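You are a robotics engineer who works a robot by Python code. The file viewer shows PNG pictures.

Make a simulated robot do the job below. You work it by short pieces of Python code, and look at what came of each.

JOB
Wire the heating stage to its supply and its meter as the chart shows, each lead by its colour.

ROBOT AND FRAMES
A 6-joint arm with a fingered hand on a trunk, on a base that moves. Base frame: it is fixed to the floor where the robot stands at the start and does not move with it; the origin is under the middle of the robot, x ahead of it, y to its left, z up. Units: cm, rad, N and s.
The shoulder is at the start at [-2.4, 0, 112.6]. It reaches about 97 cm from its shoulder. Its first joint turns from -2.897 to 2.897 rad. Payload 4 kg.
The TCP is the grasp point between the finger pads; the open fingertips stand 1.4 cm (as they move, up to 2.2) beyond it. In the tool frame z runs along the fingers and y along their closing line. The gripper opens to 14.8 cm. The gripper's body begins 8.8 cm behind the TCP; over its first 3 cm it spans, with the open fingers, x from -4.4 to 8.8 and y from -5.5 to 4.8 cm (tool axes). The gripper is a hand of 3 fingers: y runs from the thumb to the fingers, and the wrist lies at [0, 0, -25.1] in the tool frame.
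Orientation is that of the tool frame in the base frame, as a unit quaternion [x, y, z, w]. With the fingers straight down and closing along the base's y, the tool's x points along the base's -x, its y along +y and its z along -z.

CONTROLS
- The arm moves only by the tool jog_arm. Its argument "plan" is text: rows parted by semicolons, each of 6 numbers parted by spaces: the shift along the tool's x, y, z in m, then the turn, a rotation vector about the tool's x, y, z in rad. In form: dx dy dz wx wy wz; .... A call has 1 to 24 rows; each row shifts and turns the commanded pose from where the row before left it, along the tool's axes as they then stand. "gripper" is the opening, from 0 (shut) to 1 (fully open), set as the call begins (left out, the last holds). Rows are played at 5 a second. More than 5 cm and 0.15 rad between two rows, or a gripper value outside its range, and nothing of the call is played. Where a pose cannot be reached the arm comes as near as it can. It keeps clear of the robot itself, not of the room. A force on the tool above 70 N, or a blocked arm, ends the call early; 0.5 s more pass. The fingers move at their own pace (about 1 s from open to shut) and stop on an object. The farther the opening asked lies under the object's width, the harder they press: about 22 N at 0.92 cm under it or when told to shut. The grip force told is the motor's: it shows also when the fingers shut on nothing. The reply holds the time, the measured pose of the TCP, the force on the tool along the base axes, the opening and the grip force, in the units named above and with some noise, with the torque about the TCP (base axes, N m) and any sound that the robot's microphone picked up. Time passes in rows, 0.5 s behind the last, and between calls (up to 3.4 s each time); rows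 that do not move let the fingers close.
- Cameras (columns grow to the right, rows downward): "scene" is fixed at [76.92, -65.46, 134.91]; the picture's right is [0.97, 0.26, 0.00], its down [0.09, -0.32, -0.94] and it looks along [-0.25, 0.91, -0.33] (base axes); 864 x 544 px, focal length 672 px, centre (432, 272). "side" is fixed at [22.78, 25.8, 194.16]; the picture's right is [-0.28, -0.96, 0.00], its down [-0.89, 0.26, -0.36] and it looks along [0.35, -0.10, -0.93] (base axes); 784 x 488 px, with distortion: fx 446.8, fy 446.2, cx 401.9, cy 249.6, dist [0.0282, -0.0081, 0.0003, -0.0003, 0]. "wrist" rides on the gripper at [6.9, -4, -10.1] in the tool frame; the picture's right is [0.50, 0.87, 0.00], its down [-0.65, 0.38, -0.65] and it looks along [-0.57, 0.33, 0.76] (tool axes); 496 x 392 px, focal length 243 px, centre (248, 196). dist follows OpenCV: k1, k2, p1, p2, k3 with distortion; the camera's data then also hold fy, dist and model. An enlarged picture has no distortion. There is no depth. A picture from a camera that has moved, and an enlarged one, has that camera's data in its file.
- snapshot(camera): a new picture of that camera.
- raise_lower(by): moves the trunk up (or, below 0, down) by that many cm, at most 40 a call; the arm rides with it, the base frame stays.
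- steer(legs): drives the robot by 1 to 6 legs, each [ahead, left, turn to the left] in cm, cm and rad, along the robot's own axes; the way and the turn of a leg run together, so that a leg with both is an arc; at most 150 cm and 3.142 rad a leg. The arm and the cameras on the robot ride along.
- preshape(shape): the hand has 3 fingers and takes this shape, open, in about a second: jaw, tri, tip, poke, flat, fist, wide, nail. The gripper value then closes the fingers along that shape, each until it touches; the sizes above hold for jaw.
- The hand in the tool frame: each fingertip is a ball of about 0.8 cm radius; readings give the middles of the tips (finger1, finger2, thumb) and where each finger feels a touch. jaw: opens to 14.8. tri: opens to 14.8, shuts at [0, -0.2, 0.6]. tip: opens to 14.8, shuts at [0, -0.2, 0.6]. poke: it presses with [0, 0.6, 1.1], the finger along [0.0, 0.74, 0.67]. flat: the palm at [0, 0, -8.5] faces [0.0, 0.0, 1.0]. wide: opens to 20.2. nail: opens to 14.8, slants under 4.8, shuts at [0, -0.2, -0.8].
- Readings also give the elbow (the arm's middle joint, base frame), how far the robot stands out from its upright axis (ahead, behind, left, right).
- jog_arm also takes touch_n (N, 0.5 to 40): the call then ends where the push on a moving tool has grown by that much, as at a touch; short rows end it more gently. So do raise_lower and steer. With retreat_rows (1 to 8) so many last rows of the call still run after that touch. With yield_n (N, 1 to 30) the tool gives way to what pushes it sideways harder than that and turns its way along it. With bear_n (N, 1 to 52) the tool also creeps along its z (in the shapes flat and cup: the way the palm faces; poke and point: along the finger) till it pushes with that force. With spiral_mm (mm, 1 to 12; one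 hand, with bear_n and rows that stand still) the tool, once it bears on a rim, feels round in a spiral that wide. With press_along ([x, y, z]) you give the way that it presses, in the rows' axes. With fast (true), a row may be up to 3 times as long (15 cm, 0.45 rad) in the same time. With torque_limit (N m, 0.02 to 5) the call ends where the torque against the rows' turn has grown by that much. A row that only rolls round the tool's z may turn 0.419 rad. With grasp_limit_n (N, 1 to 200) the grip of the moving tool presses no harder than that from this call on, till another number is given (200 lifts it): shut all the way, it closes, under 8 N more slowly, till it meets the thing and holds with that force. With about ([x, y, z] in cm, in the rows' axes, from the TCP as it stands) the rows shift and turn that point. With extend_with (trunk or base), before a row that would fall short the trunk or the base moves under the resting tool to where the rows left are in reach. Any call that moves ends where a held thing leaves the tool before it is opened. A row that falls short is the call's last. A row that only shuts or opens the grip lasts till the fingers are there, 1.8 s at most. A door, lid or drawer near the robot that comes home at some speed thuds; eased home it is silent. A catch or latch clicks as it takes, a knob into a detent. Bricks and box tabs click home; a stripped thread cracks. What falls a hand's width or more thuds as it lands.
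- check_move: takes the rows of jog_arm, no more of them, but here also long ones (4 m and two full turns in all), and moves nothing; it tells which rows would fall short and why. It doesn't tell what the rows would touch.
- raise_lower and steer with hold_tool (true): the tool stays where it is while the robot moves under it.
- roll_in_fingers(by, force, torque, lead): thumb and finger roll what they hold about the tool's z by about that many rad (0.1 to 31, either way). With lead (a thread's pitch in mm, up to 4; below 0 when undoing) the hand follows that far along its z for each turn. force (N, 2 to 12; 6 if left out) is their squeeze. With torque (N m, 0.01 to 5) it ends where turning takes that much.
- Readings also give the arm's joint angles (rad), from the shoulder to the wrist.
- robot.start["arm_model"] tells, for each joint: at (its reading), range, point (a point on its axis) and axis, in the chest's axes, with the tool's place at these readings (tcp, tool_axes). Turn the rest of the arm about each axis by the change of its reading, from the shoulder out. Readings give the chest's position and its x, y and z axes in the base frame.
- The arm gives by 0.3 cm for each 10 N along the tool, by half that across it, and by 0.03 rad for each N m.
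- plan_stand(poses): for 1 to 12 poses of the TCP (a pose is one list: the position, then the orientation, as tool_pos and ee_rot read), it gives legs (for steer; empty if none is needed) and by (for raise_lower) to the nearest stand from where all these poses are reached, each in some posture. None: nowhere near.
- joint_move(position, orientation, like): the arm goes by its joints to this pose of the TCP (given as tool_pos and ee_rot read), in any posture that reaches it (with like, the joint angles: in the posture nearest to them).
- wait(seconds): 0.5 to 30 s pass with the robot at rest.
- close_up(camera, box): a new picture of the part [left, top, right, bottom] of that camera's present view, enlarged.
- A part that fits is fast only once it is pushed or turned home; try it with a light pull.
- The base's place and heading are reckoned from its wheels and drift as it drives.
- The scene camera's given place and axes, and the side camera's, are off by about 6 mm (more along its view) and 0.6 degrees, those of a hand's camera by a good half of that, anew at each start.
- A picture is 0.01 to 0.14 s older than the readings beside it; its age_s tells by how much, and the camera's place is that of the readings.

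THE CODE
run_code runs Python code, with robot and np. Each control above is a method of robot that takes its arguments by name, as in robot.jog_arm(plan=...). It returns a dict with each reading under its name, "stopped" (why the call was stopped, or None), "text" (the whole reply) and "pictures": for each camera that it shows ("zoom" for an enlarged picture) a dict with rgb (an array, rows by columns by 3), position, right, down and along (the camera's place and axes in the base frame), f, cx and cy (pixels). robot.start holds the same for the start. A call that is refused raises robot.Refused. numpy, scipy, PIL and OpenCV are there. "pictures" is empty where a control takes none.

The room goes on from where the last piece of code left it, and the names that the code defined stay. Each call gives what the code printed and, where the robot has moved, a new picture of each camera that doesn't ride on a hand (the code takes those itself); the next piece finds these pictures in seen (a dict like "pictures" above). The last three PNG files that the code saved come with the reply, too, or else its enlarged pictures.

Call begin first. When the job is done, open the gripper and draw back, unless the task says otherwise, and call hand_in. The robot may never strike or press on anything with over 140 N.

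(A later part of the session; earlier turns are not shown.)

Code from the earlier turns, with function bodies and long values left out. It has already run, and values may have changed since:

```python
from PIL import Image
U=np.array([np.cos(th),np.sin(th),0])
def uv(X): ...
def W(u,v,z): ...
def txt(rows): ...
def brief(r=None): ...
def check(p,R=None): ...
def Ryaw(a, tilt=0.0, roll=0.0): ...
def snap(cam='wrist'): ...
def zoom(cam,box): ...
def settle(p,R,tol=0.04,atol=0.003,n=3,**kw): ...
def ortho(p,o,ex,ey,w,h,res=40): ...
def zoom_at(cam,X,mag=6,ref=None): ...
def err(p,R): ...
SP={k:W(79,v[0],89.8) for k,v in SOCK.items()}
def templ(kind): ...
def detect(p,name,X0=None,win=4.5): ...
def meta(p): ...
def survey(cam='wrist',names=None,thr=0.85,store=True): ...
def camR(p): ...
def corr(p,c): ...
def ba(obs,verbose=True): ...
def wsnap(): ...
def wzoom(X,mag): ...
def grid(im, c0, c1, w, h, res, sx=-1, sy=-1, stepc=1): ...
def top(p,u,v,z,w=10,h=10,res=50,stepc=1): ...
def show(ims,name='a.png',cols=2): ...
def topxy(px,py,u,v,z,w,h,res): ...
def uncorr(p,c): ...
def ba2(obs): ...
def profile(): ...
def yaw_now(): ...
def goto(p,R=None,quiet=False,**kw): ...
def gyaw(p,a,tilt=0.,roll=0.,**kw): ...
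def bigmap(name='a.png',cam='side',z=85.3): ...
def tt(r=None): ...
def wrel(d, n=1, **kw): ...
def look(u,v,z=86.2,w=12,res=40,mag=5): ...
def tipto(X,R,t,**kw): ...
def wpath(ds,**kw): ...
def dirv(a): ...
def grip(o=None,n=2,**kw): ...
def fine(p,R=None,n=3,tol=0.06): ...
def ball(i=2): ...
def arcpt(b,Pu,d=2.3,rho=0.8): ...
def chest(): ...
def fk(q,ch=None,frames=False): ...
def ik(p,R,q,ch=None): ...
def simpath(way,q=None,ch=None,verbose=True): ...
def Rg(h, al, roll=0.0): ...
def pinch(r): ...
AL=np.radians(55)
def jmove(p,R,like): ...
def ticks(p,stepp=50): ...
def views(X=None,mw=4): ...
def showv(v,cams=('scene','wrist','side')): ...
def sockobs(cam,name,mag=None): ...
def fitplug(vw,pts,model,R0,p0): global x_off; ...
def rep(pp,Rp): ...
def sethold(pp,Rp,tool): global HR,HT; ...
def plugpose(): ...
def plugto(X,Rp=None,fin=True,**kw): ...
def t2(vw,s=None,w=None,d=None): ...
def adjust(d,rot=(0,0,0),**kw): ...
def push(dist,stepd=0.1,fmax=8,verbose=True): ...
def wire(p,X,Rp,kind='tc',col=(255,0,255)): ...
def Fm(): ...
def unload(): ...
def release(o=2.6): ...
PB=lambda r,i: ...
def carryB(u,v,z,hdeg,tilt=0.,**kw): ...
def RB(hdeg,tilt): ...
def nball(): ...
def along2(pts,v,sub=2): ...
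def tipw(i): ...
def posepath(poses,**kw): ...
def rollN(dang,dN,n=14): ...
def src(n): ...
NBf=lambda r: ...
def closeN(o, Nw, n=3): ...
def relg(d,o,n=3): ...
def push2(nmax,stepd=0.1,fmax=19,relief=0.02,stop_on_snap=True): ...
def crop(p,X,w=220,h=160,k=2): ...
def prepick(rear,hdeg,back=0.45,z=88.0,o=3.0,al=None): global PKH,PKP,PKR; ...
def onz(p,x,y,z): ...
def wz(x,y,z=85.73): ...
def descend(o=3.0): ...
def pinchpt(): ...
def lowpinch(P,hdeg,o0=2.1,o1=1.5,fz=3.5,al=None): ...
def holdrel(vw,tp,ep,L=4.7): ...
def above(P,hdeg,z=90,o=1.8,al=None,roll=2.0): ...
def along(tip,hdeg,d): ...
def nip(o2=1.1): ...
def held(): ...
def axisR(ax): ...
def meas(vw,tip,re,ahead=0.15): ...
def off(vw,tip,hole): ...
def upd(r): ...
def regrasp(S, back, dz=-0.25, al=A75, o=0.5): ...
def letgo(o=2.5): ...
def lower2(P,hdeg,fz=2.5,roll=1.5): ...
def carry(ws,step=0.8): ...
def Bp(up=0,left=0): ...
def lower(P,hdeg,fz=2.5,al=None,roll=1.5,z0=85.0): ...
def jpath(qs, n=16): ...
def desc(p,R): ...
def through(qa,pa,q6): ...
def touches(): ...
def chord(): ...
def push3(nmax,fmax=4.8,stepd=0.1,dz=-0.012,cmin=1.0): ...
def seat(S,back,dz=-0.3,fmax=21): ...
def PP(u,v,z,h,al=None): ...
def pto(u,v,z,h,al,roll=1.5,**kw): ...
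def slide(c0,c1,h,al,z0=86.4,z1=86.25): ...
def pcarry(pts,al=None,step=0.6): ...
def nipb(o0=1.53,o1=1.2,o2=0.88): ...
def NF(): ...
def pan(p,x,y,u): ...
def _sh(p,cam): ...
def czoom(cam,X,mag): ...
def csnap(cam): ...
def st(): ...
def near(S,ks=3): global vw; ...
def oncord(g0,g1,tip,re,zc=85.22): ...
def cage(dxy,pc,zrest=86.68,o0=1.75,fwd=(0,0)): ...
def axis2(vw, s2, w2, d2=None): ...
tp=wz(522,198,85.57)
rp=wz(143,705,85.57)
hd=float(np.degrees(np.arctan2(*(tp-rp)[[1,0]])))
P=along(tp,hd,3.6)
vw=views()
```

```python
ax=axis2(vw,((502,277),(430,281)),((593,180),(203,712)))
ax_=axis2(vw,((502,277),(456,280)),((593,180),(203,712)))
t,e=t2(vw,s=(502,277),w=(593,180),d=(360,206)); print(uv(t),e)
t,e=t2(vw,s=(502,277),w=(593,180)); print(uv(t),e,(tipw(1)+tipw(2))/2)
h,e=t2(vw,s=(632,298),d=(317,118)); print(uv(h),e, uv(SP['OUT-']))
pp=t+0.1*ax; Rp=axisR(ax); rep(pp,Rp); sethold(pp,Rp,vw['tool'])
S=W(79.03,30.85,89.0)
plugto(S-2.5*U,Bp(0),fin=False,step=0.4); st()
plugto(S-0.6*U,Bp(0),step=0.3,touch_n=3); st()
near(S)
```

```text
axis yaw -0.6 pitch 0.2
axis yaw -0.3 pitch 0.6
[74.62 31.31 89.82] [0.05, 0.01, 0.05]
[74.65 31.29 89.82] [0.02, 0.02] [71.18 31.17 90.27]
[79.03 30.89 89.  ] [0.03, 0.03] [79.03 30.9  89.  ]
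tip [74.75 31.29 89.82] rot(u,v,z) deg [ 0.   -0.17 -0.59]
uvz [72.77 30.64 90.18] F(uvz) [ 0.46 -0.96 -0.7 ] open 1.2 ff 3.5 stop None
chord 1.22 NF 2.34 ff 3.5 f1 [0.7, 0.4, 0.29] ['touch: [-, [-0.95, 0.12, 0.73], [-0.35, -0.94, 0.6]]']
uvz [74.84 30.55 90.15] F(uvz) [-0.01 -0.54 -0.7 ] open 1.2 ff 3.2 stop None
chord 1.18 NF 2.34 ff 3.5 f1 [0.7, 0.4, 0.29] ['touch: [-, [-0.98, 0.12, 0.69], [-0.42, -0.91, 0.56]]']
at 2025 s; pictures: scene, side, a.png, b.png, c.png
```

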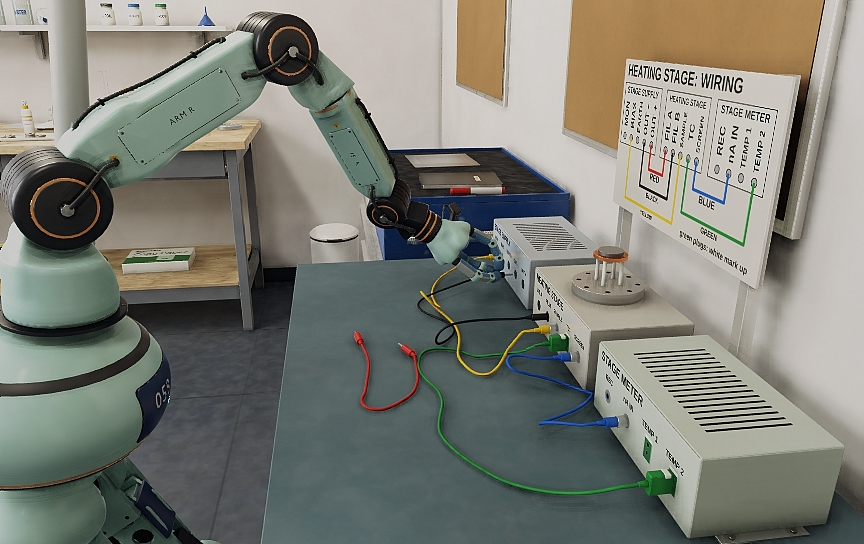

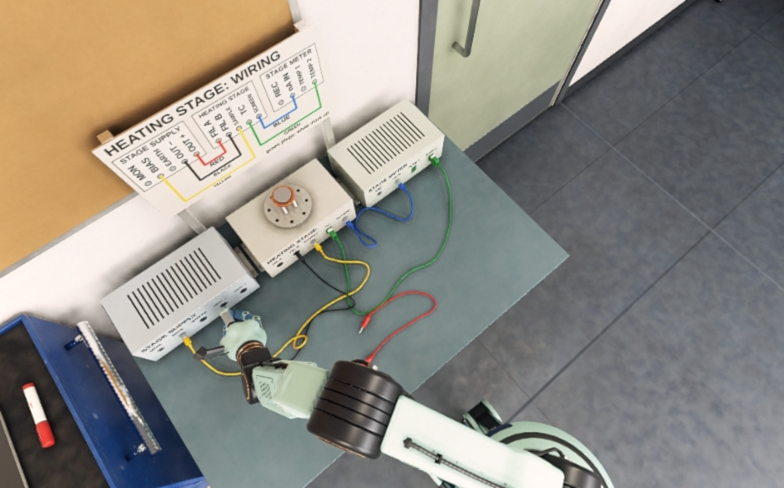

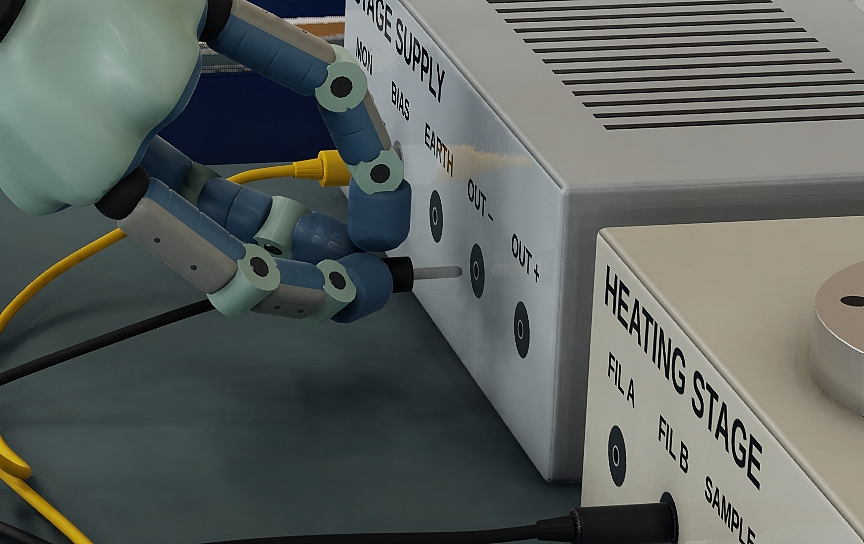

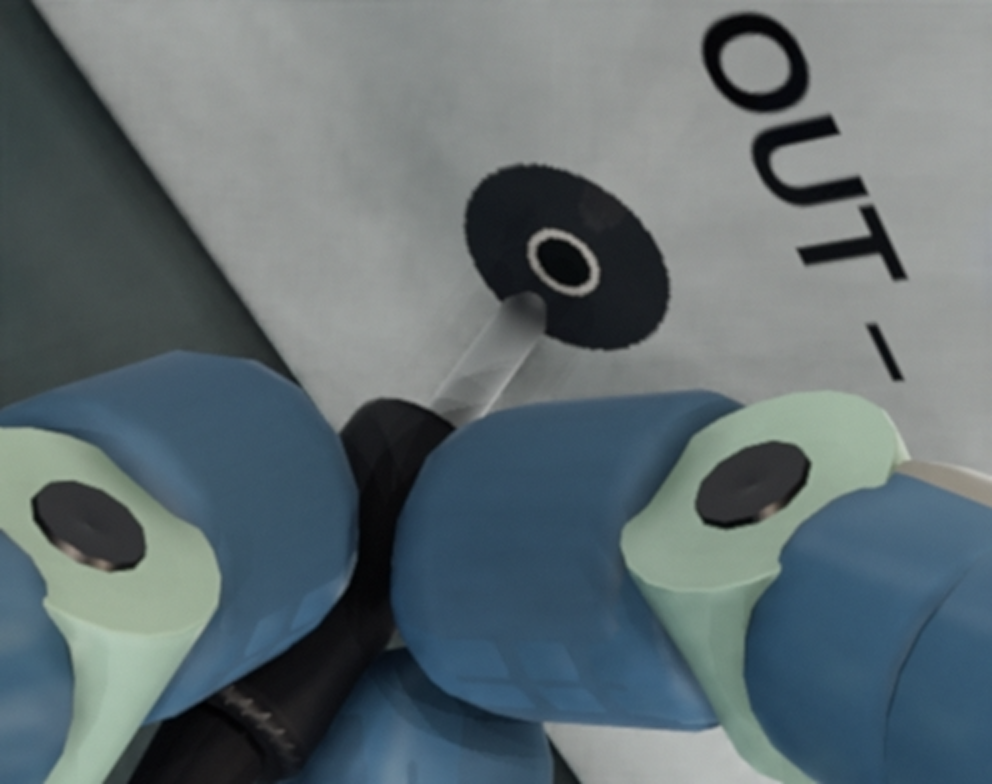

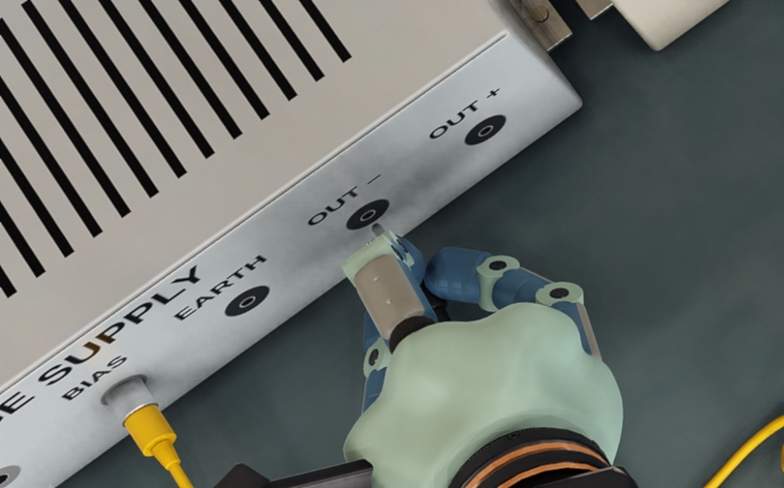

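```python
d=off(vw,dict(s=(458,272),w=(524,312)),dict(s=(476,271),w=(563,262)))
wrel((d[0]-0.25,d[1],d[2]),2); st()
near(S)
```

```text
tip [78.37 30.98 88.92] hole [78.99 30.97 88.93] off [ 0.62 -0.01  0.01]
chord 1.20 NF 2.34 ff 3.9 f1 [0.7, 0.4, 0.29] ['touch: [-, [-1.06, 0.15, 0.64], [-0.37, -0.83, 0.59]]']
at 2026 s; pictures: scene, side, a.png, b.png, c.png
```

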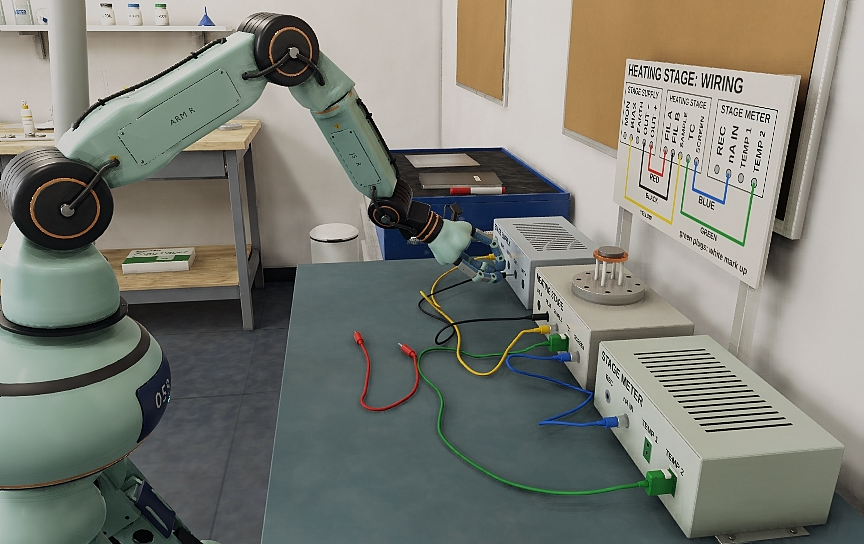

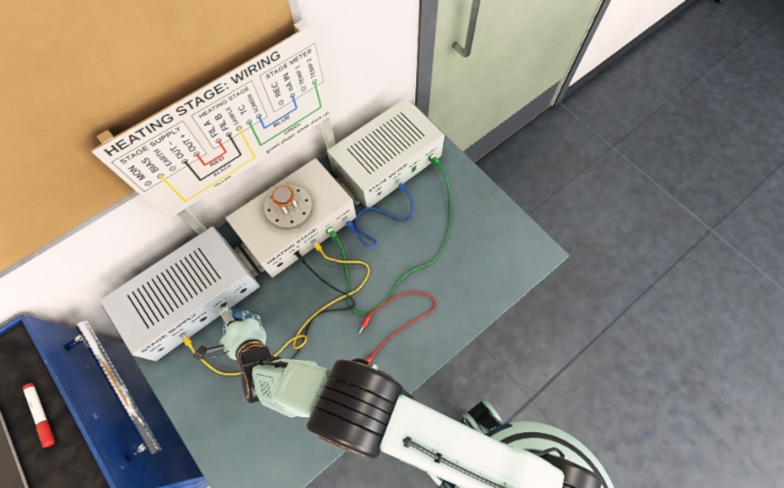

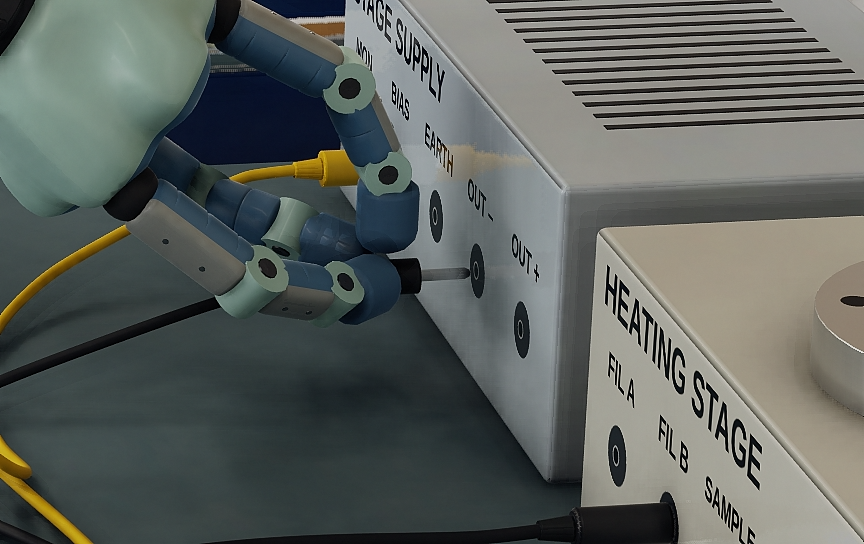

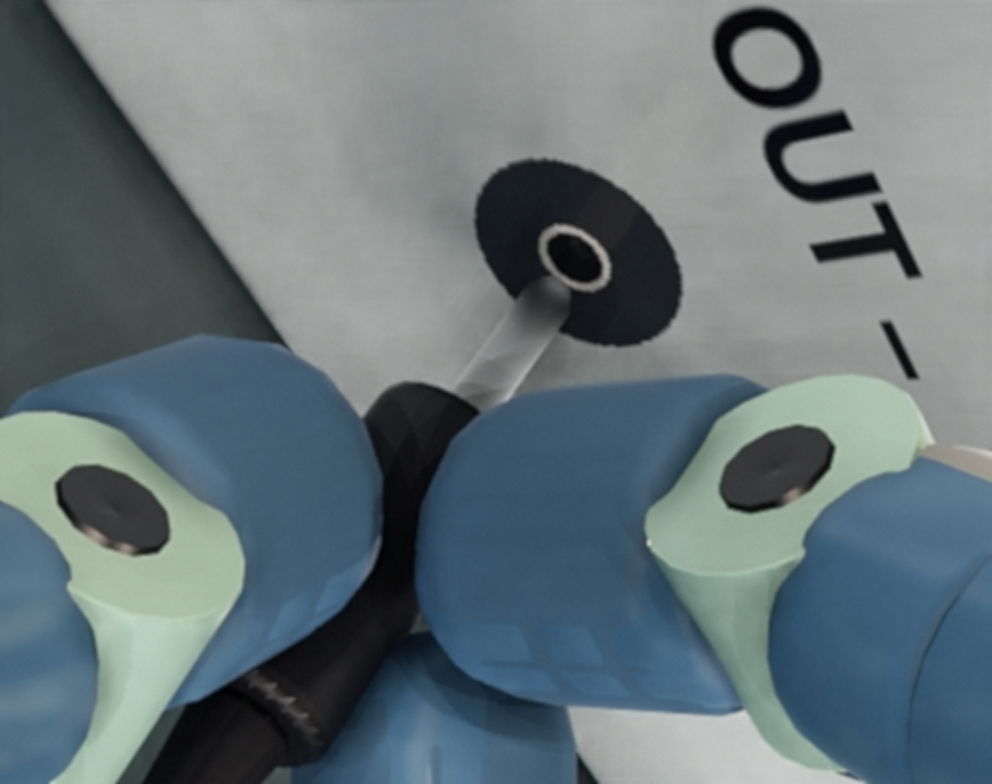

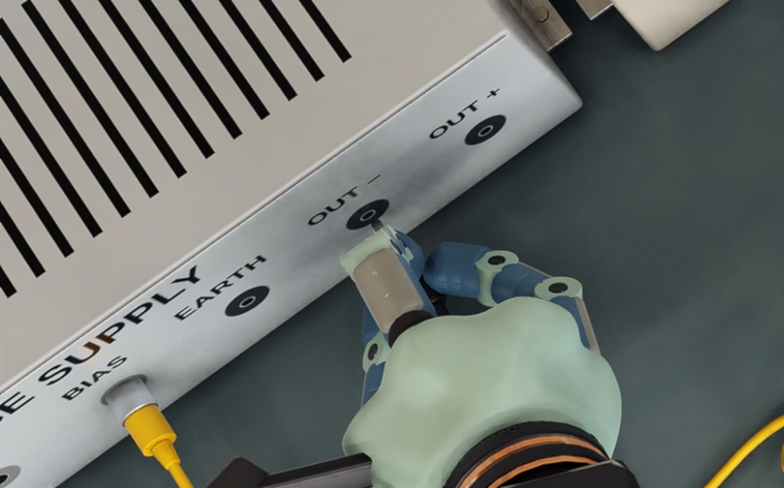

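```python
d=off(vw,dict(s=(467,273),w=(548,297)),dict(s=(476,271),w=(574,258)))
wrel((0.15,d[1],d[2]),1)
push3(14,fmax=4.5,dz=-0.005,cmin=0.95); st()
near(S)
```

```text
tip [78.66 30.9  88.9 ] hole [79.02 30.97 88.95] off [0.35 0.07 0.05]
[78.85 31.05 88.99] F [ 0.15  0.03 -0.57] ff 3.3 chord 1.13 NF 2.34
[79.01 30.97 89.14] F [ 0.02 -0.05 -0.17] ff 3.4 chord 1.20 NF 2.34
[79.24 31.08 89.14] F [ 0.3   0.34 -0.35] ff 3.4 chord 1.33 NF 2.34
[79.35 31.   89.06] F [-0.46  0.07 -0.14] ff 3.6 chord 1.24 NF 2.34
[79.24 31.07 89.  ] F [-1.09  0.04  0.28] ff 3.8 chord 1.31 NF 2.34
[79.45 31.03 89.24] F [-1.62  0.49 -0.46] ff 3.0 chord 1.23 NF 2.28
[79.45 31.03 89.24] F [-2.12 -0.04 -0.2 ] ff 3.6 chord 1.19 NF 2.28
[79.49 31.04 89.27] F [-1.87  0.08  0.12] ff 3.9 chord 1.03 NF 2.03
[79.6  31.11 89.22] F [-3.1   0.    0.26] ff 6.7 chord 1.08 NF 2.01
[79.59 31.1  89.22] F [-3.67  0.46  0.27] ff 4.4 chord 0.98 NF 2.07
[79.6  30.99 89.15] F [-4.54 -0.14 -0.33] ff 6.6 chord 1.10 NF 2.10
chord 1.10 NF 2.10 ff 6.6 f1 [0.33, 0.16, 0.07] ['touch: [-, [-0.88, 0.07, 0.62], [-0.47, -0.95, 0.61]]']
at 2035 s; pictures: scene, side, a.png, b.png, c.png
```

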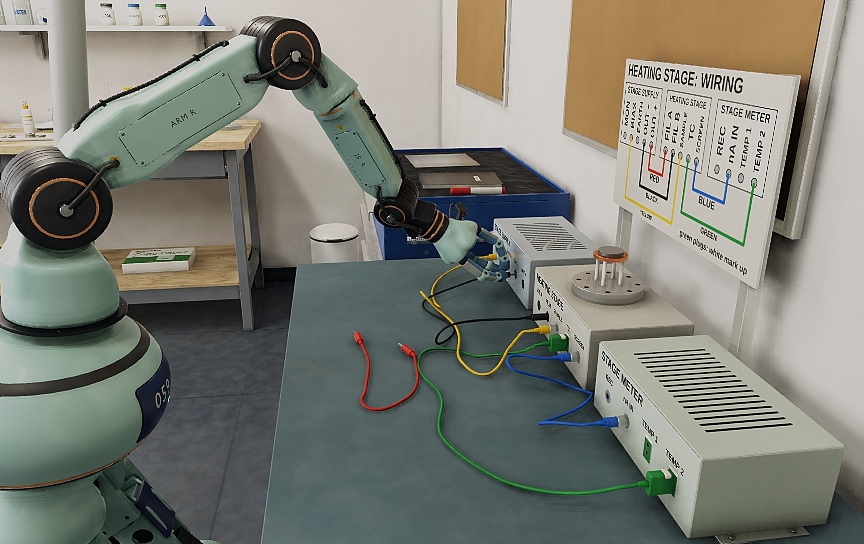

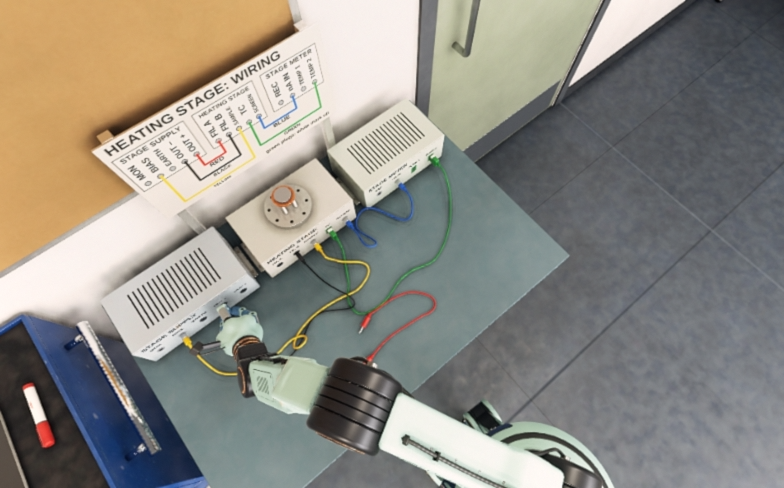

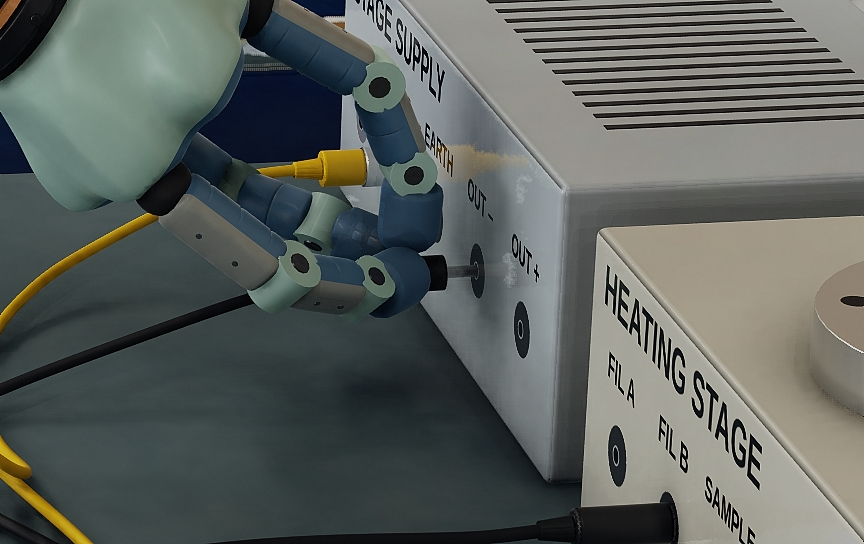

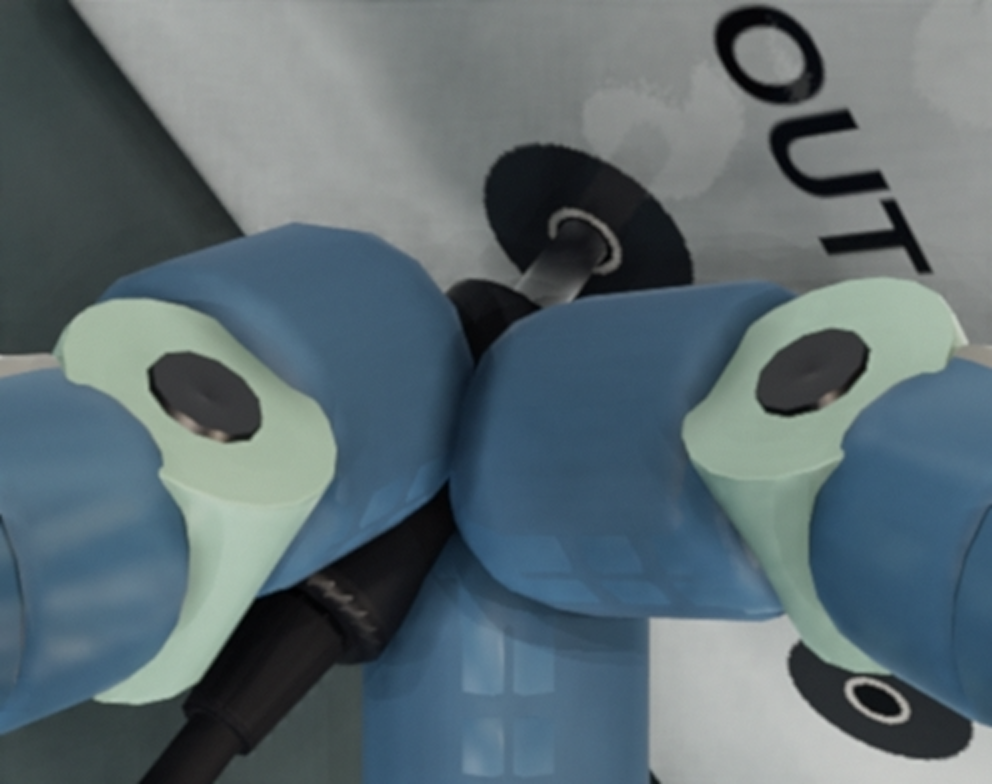

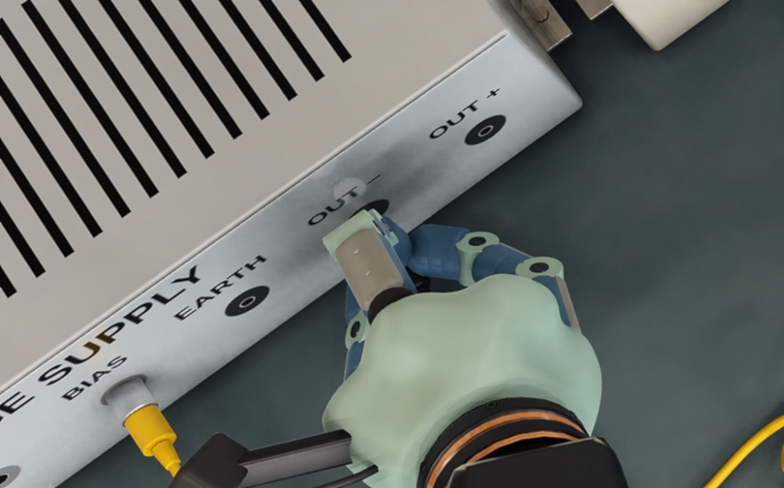

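```python
push3(5,fmax=6.0,stepd=0.08,dz=-0.035,cmin=0.9); st()
near(S)
```

```text
[79.96 31.03 89.1 ] F [-2.73  0.37  0.04] ff 6.7 chord 0.95 NF 2.10
[80.   31.09 89.05] F [-2.71 -0.17 -0.14] ff 6.6 chord 0.99 NF 2.10
[80.1  31.17 88.8 ] F [-3.54  0.05  0.73] ff 7.1 chord 1.09 NF 2.04
[80.17 31.05 88.9 ] F [-4.01  0.43  0.93] ff 7.1 chord 1.01 NF 2.04
[80.19 31.04 88.88] F [-5.1   0.35  1.84] ff 6.3 chord 1.13 NF 2.04
chord 1.13 NF 2.04 ff 6.3 f1 [0.33, 0.16, 0.07] ['touch: [-, [-0.88, 0.14, 0.6], [-0.34, -0.85, 0.59]]']
at 2039 s; pictures: scene, side, a.png, b.png, c.png
```

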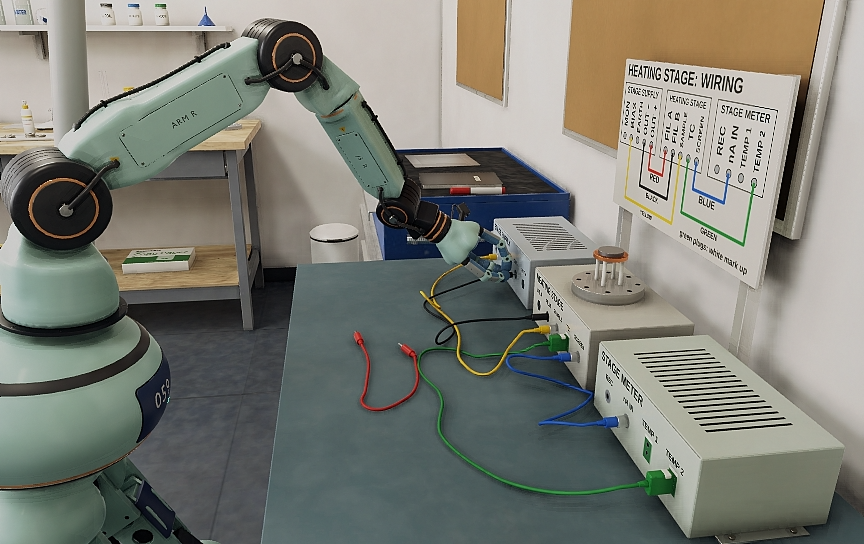

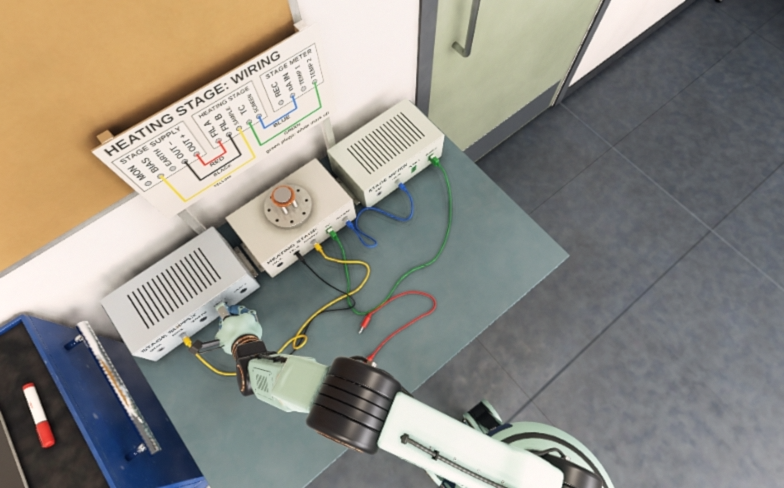

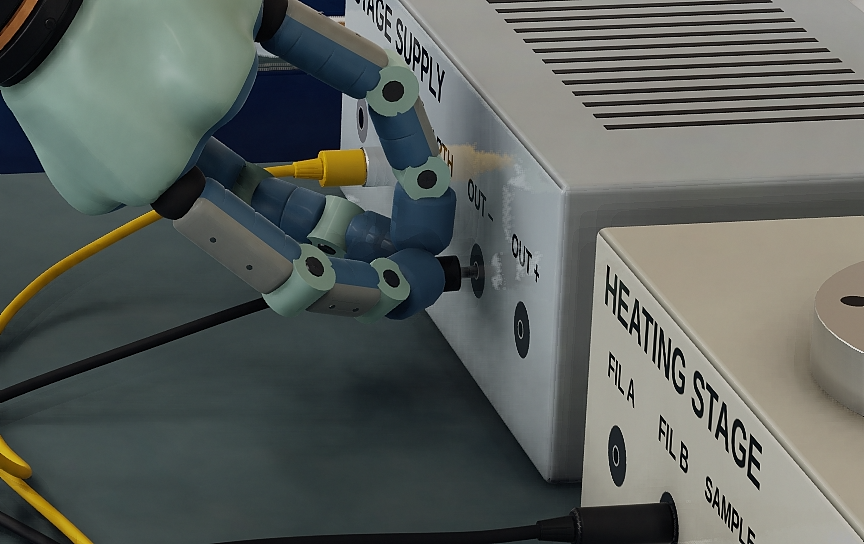

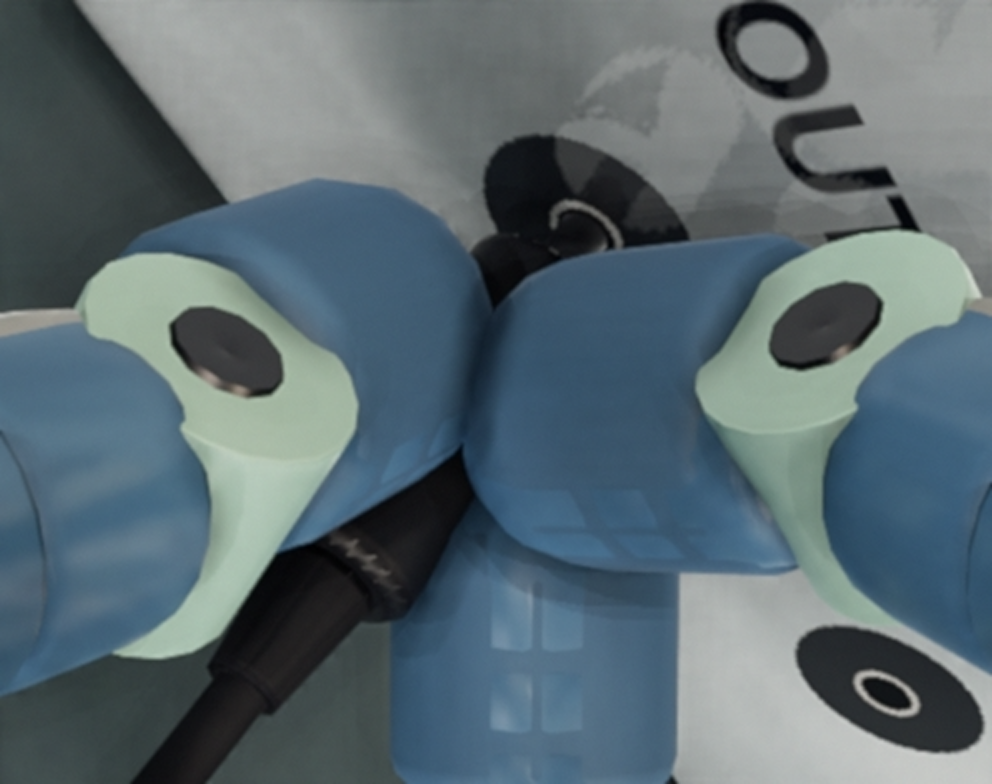

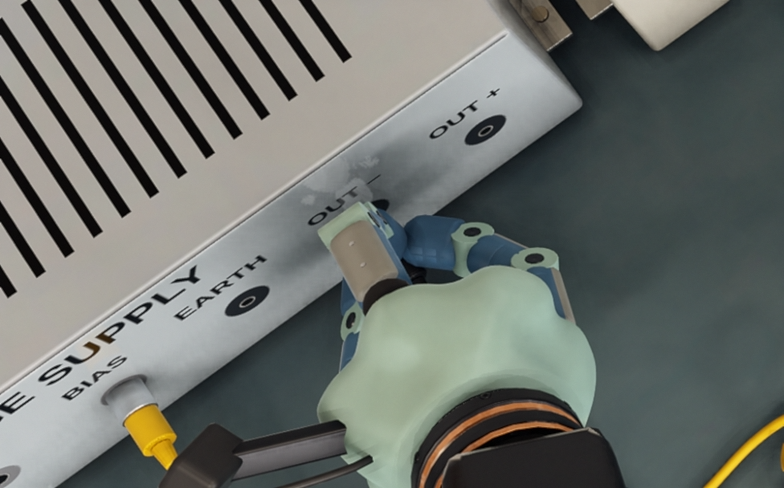

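```python
print(unload()); relg((-0.3,0,0.05),1.7,2); relg((-0.3,0,0),2.4,2)
pc=(tipw(1)+tipw(2))/2; print(pc)
S2=W(79.02,30.92,88.95)
regrasp(S2,2.75,dz=-0.33); st()
grip(0.15,3); st()
near(S)
```

```text
[-2.21  0.41  0.94]
uvz [76.32 30.65 90.18] F [ 0.29 -0.34  0.1 ] | wrist_torque: [0.02, 0.01, 0.03] | opening: 1.65 | finger_force: 0.2 | fingertips: [[0.97, 0.5, 0.34], [-1.29, 0.75, 0.5], [0.0, -1.52, 0.49]]
    [array([77.22, 30.69, 90.88]), array([76.32, 29.39, 89.24]), array([76.27, 31.99, 89.32])]
uvz [76.05 30.84 90.17] F [-0.24  0.21  0.3 ] | wrist_torque: [-0.01, 0.03, 0.0] | opening: 2.29 | finger_force: 0.1 | fingertips: [[1.76, 1.0, 0.54], [-1.7, 1.03, 0.51], [0.02, -2.07, 0.6]]
    [array([77.65, 30.83, 91.53]), array([75.95, 29.13, 89.04]), array([75.94, 32.68, 89.05])]
[75.95 30.91 89.04]
uvz [75.88 30.9  89.49] F [-0.2  0.3 -1. ] | wrist_torque: [0.01, 0.01, -0.02] | opening: 2.34 | finger_force: 0.1 | fingertips: [[1.76, 1.0, 0.54], [-1.7, 1.03, 0.51], [0.02, -2.07, 0.6]]
[array([76.97, 30.92, 91.28]), array([76.11, 29.16, 88.43]), array([76.17, 32.71, 88.34])]
   !!! stopped in row 3: the held thing left the tool; the commanded pose is now the measured one
uvz [75.91 30.91 89.49] F [ 0.79 -0.23  0.06] | wrist_torque: [0.04, -0.01, -0.02] | opening: 1.18 | finger_force: 11.9 | fingertips: [[0.71, 0.44, 0.43], [-1.12, 0.6, 0.57], [-0.02, -1.23, 0.53]] | touch: [[0.41, 0.22, 0.5], [-0.66, 0.29, 0.43], [-0.09, -0.71, 0.43]]
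[array([76.56, 30.89, 90.17]), array([76.27, 29.84, 88.69]), array([76.23, 31.97, 88.73])]
chord 1.15 NF 2.14 ff 11.9 f1 [0.71, 0.44, 0.43] ['touch: [[0.41, 0.22, 0.5], [-0.66, 0.29, 0.43], [-0.09, -0.71, 0.43]]']
chord 1.12 NF 2.14 ff 15.6 f1 [0.71, 0.44, 0.43] ['touch: [[0.42, 0.25, 0.55], [-0.6, 0.34, 0.39], [-0.19, -0.7, 0.4]]']
at 2054 s; pictures: scene, side, a.png, b.png, c.png
```

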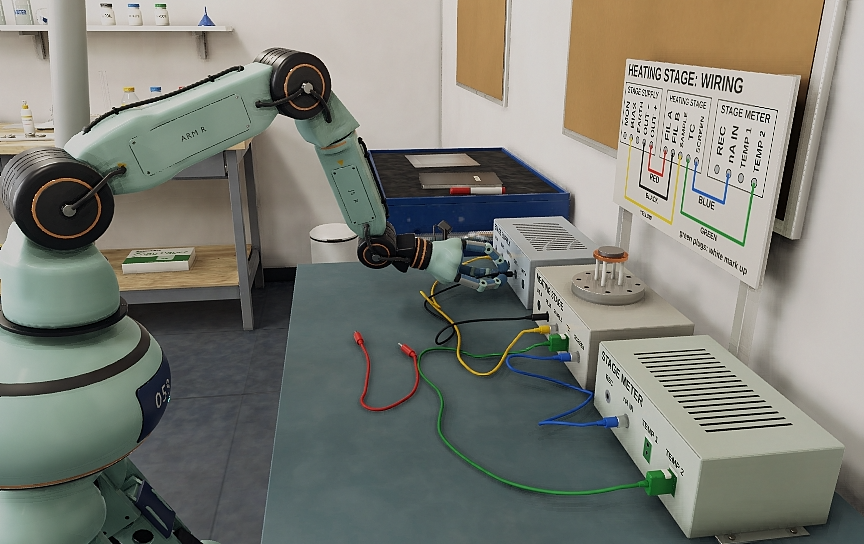

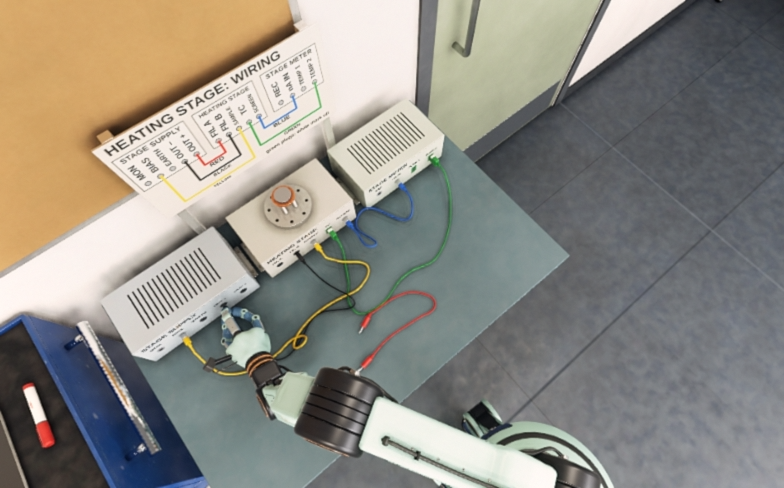

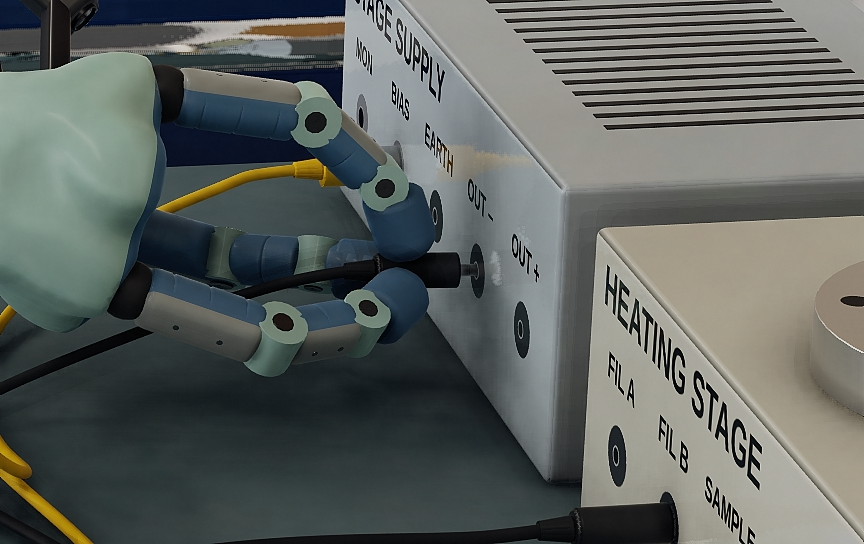

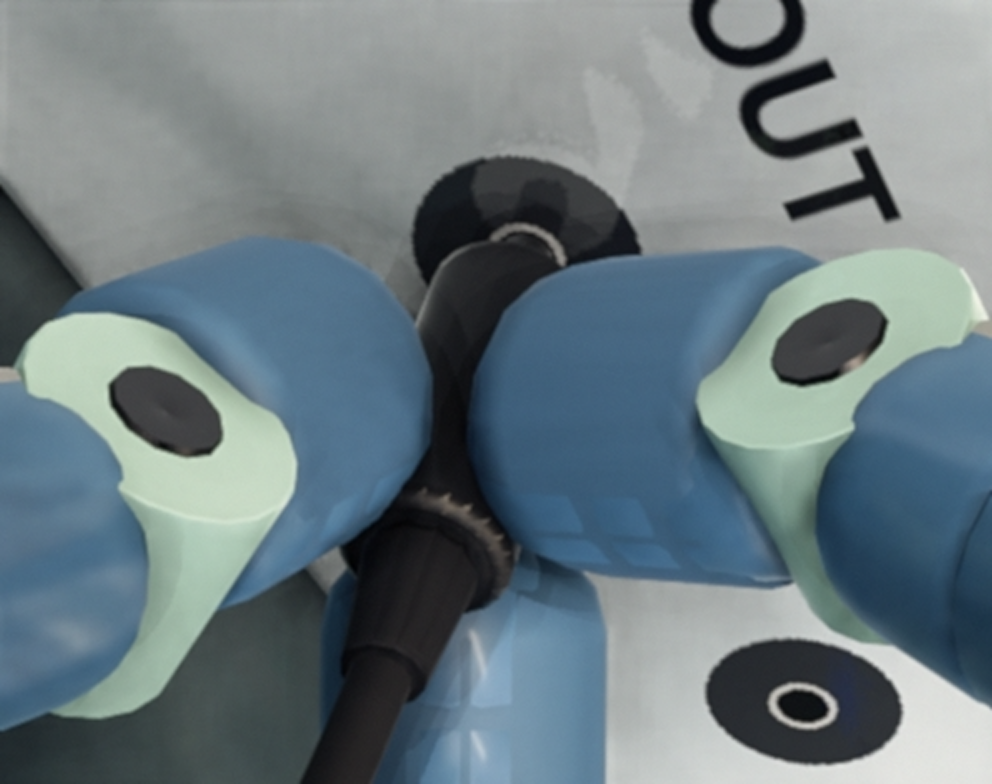

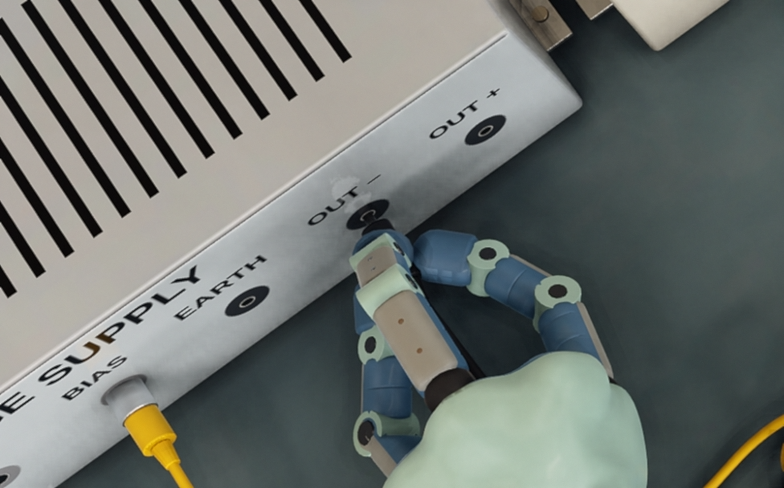

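```python
F,hd=push2(22,0.1,16,relief=0.025,stop_on_snap=False); st()
near(S)
```

```text
[79.74 31.02 89.43] F [0.2  0.18 0.29] ff 15.1  
[79.7  31.11 89.32] F [-2.21 -1.06  0.03] ff 22.0  
[79.71 31.11 89.34] F [-4.65 -0.34  0.09] ff 22.1  
[79.73 31.09 89.35] F [-6.48 -0.73 -0.09] ff 22.4  
[79.83 30.95 89.35] F [-7.38 -0.55  0.71] ff 22.5  
[79.83 30.9  89.38] F [-6.78  0.35 -0.27] ff 22.3  
[79.95 31.01 89.36] F [-7.13  0.22 -0.1 ] ff 21.4  
[79.91 31.07 89.35] F [-8.84 -1.37 -0.18] ff 22.5  
[79.94 31.05 89.35] F [-10.67  -0.47  -0.09] ff 22.3  
[80.06 31.07 89.37] F [-13.05  -1.6   -0.09] ff 22.4  
[80.11 31.07 89.37] F [-15.99  -2.14   0.44] ff 22.0  
[80.21 31.15 89.36] F [-12.95  -1.48   0.38] ff 22.1  
   *** heard: snap
[80.52 30.98 89.37] F [-11.36  -0.46  -0.12] ff 22.2 ['heard: snap'] 
[80.53 30.98 89.37] F [-11.52  -0.45  -0.16] ff 21.9  
[80.48 31.05 89.39] F [-13.53  -1.67   0.  ] ff 22.0  
[80.51 31.02 89.39] F [-17.36  -0.18  -0.23] ff 22.0  
chord 1.28 NF 1.95 ff 22.0 f1 [0.73, 0.32, 0.36] ['touch: [[0.36, 0.23, 0.49], [-0.69, 0.35, 0.45], [-0.04, -0.75, 0.42]]']
at 2073 s; pictures: scene, side, a.png, b.png, c.png
```

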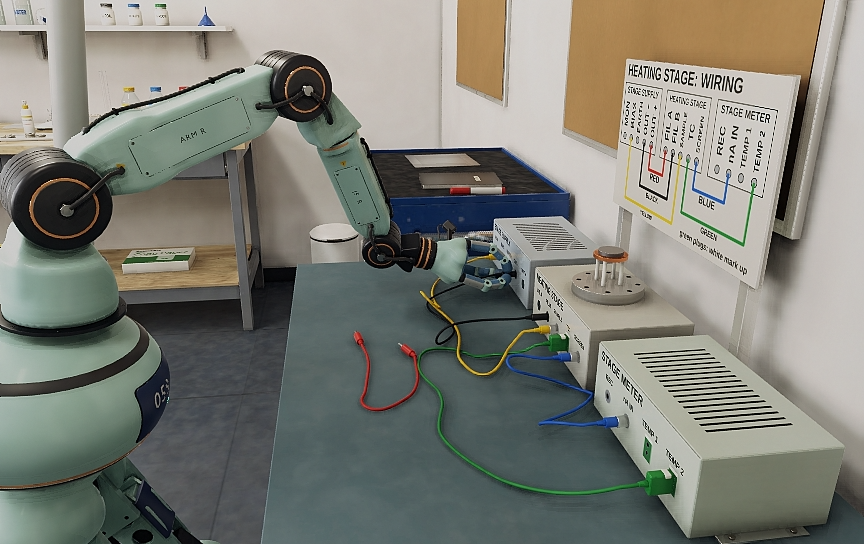

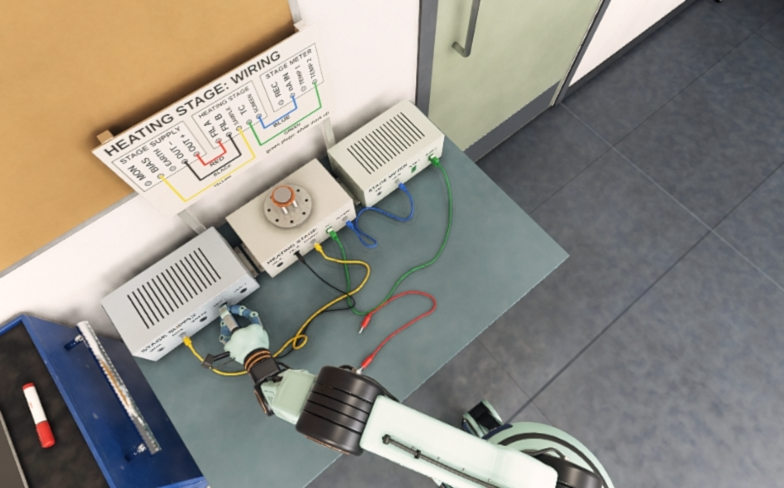

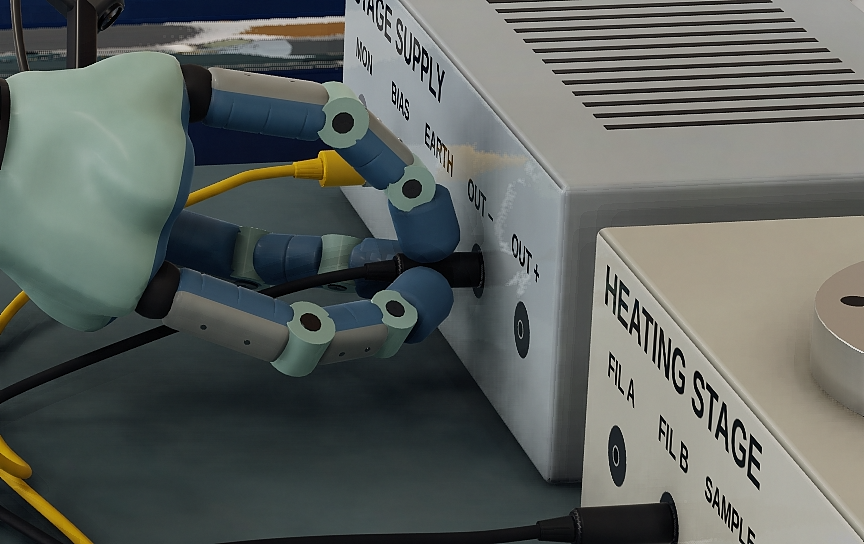

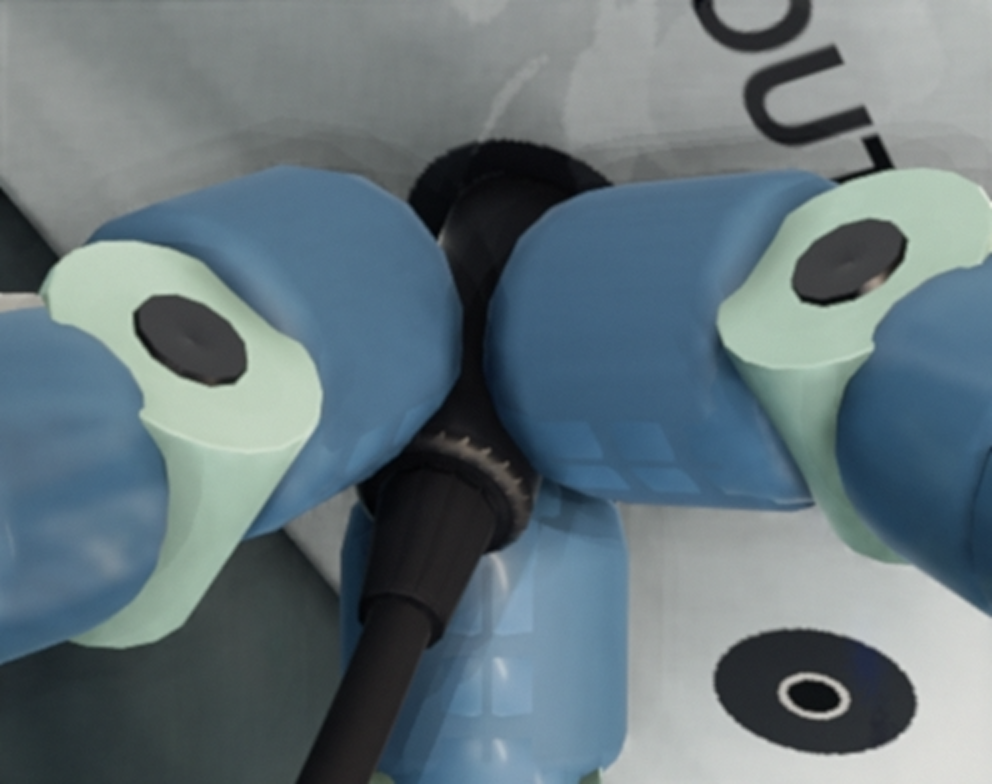

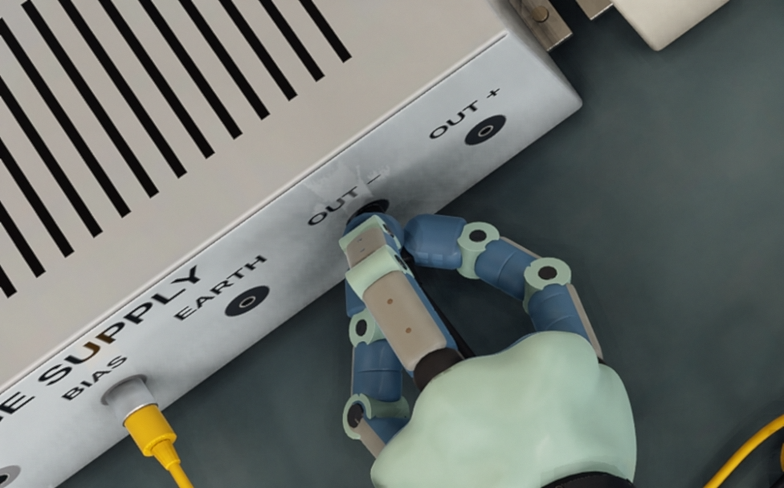

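```python
letgo(2.3)
pto(62,30,101,20,AL,step=1.2)
show([crop(czoom('scene',S-1.5*U,6),S-1.5*U,130,90,3)],'b.png',1)
bigmap('a.png')
p=czoom('scene',W(53,5,86),2.5); Image.fromarray(np.asarray(p['rgb']).astype(np.uint8)).save('c.png')
```

```text
unloaded [-2.15  1.43 -0.29]
uvz [76.69 30.76 89.52] F [-0.66  0.49 -0.79] | wrist_torque: [-0.02, 0.0, -0.01] | opening: 2.11 | finger_force: 0.2 | fingertips: [[1.34, 0.78, 0.45], [-1.55, 0.75, 0.55], [0.03, -1.85, 0.52]]
uvz [71.71 30.61 97.08] F [ 0.41 -0.07  0.2 ] | wrist_torque: [-0.01, 0.02, -0.04] | opening: 2.28 | finger_force: 0.0 | fingertips: [[1.61, 0.89, 0.67], [-1.7, 1.02, 0.67], [0.06, -1.87, 0.63]]
   pinch [ 61.98  30.22 100.96] F [0.25 0.33 0.9 ] []
at 2085 s; pictures: scene, side, b.png, a.png, c.png
```

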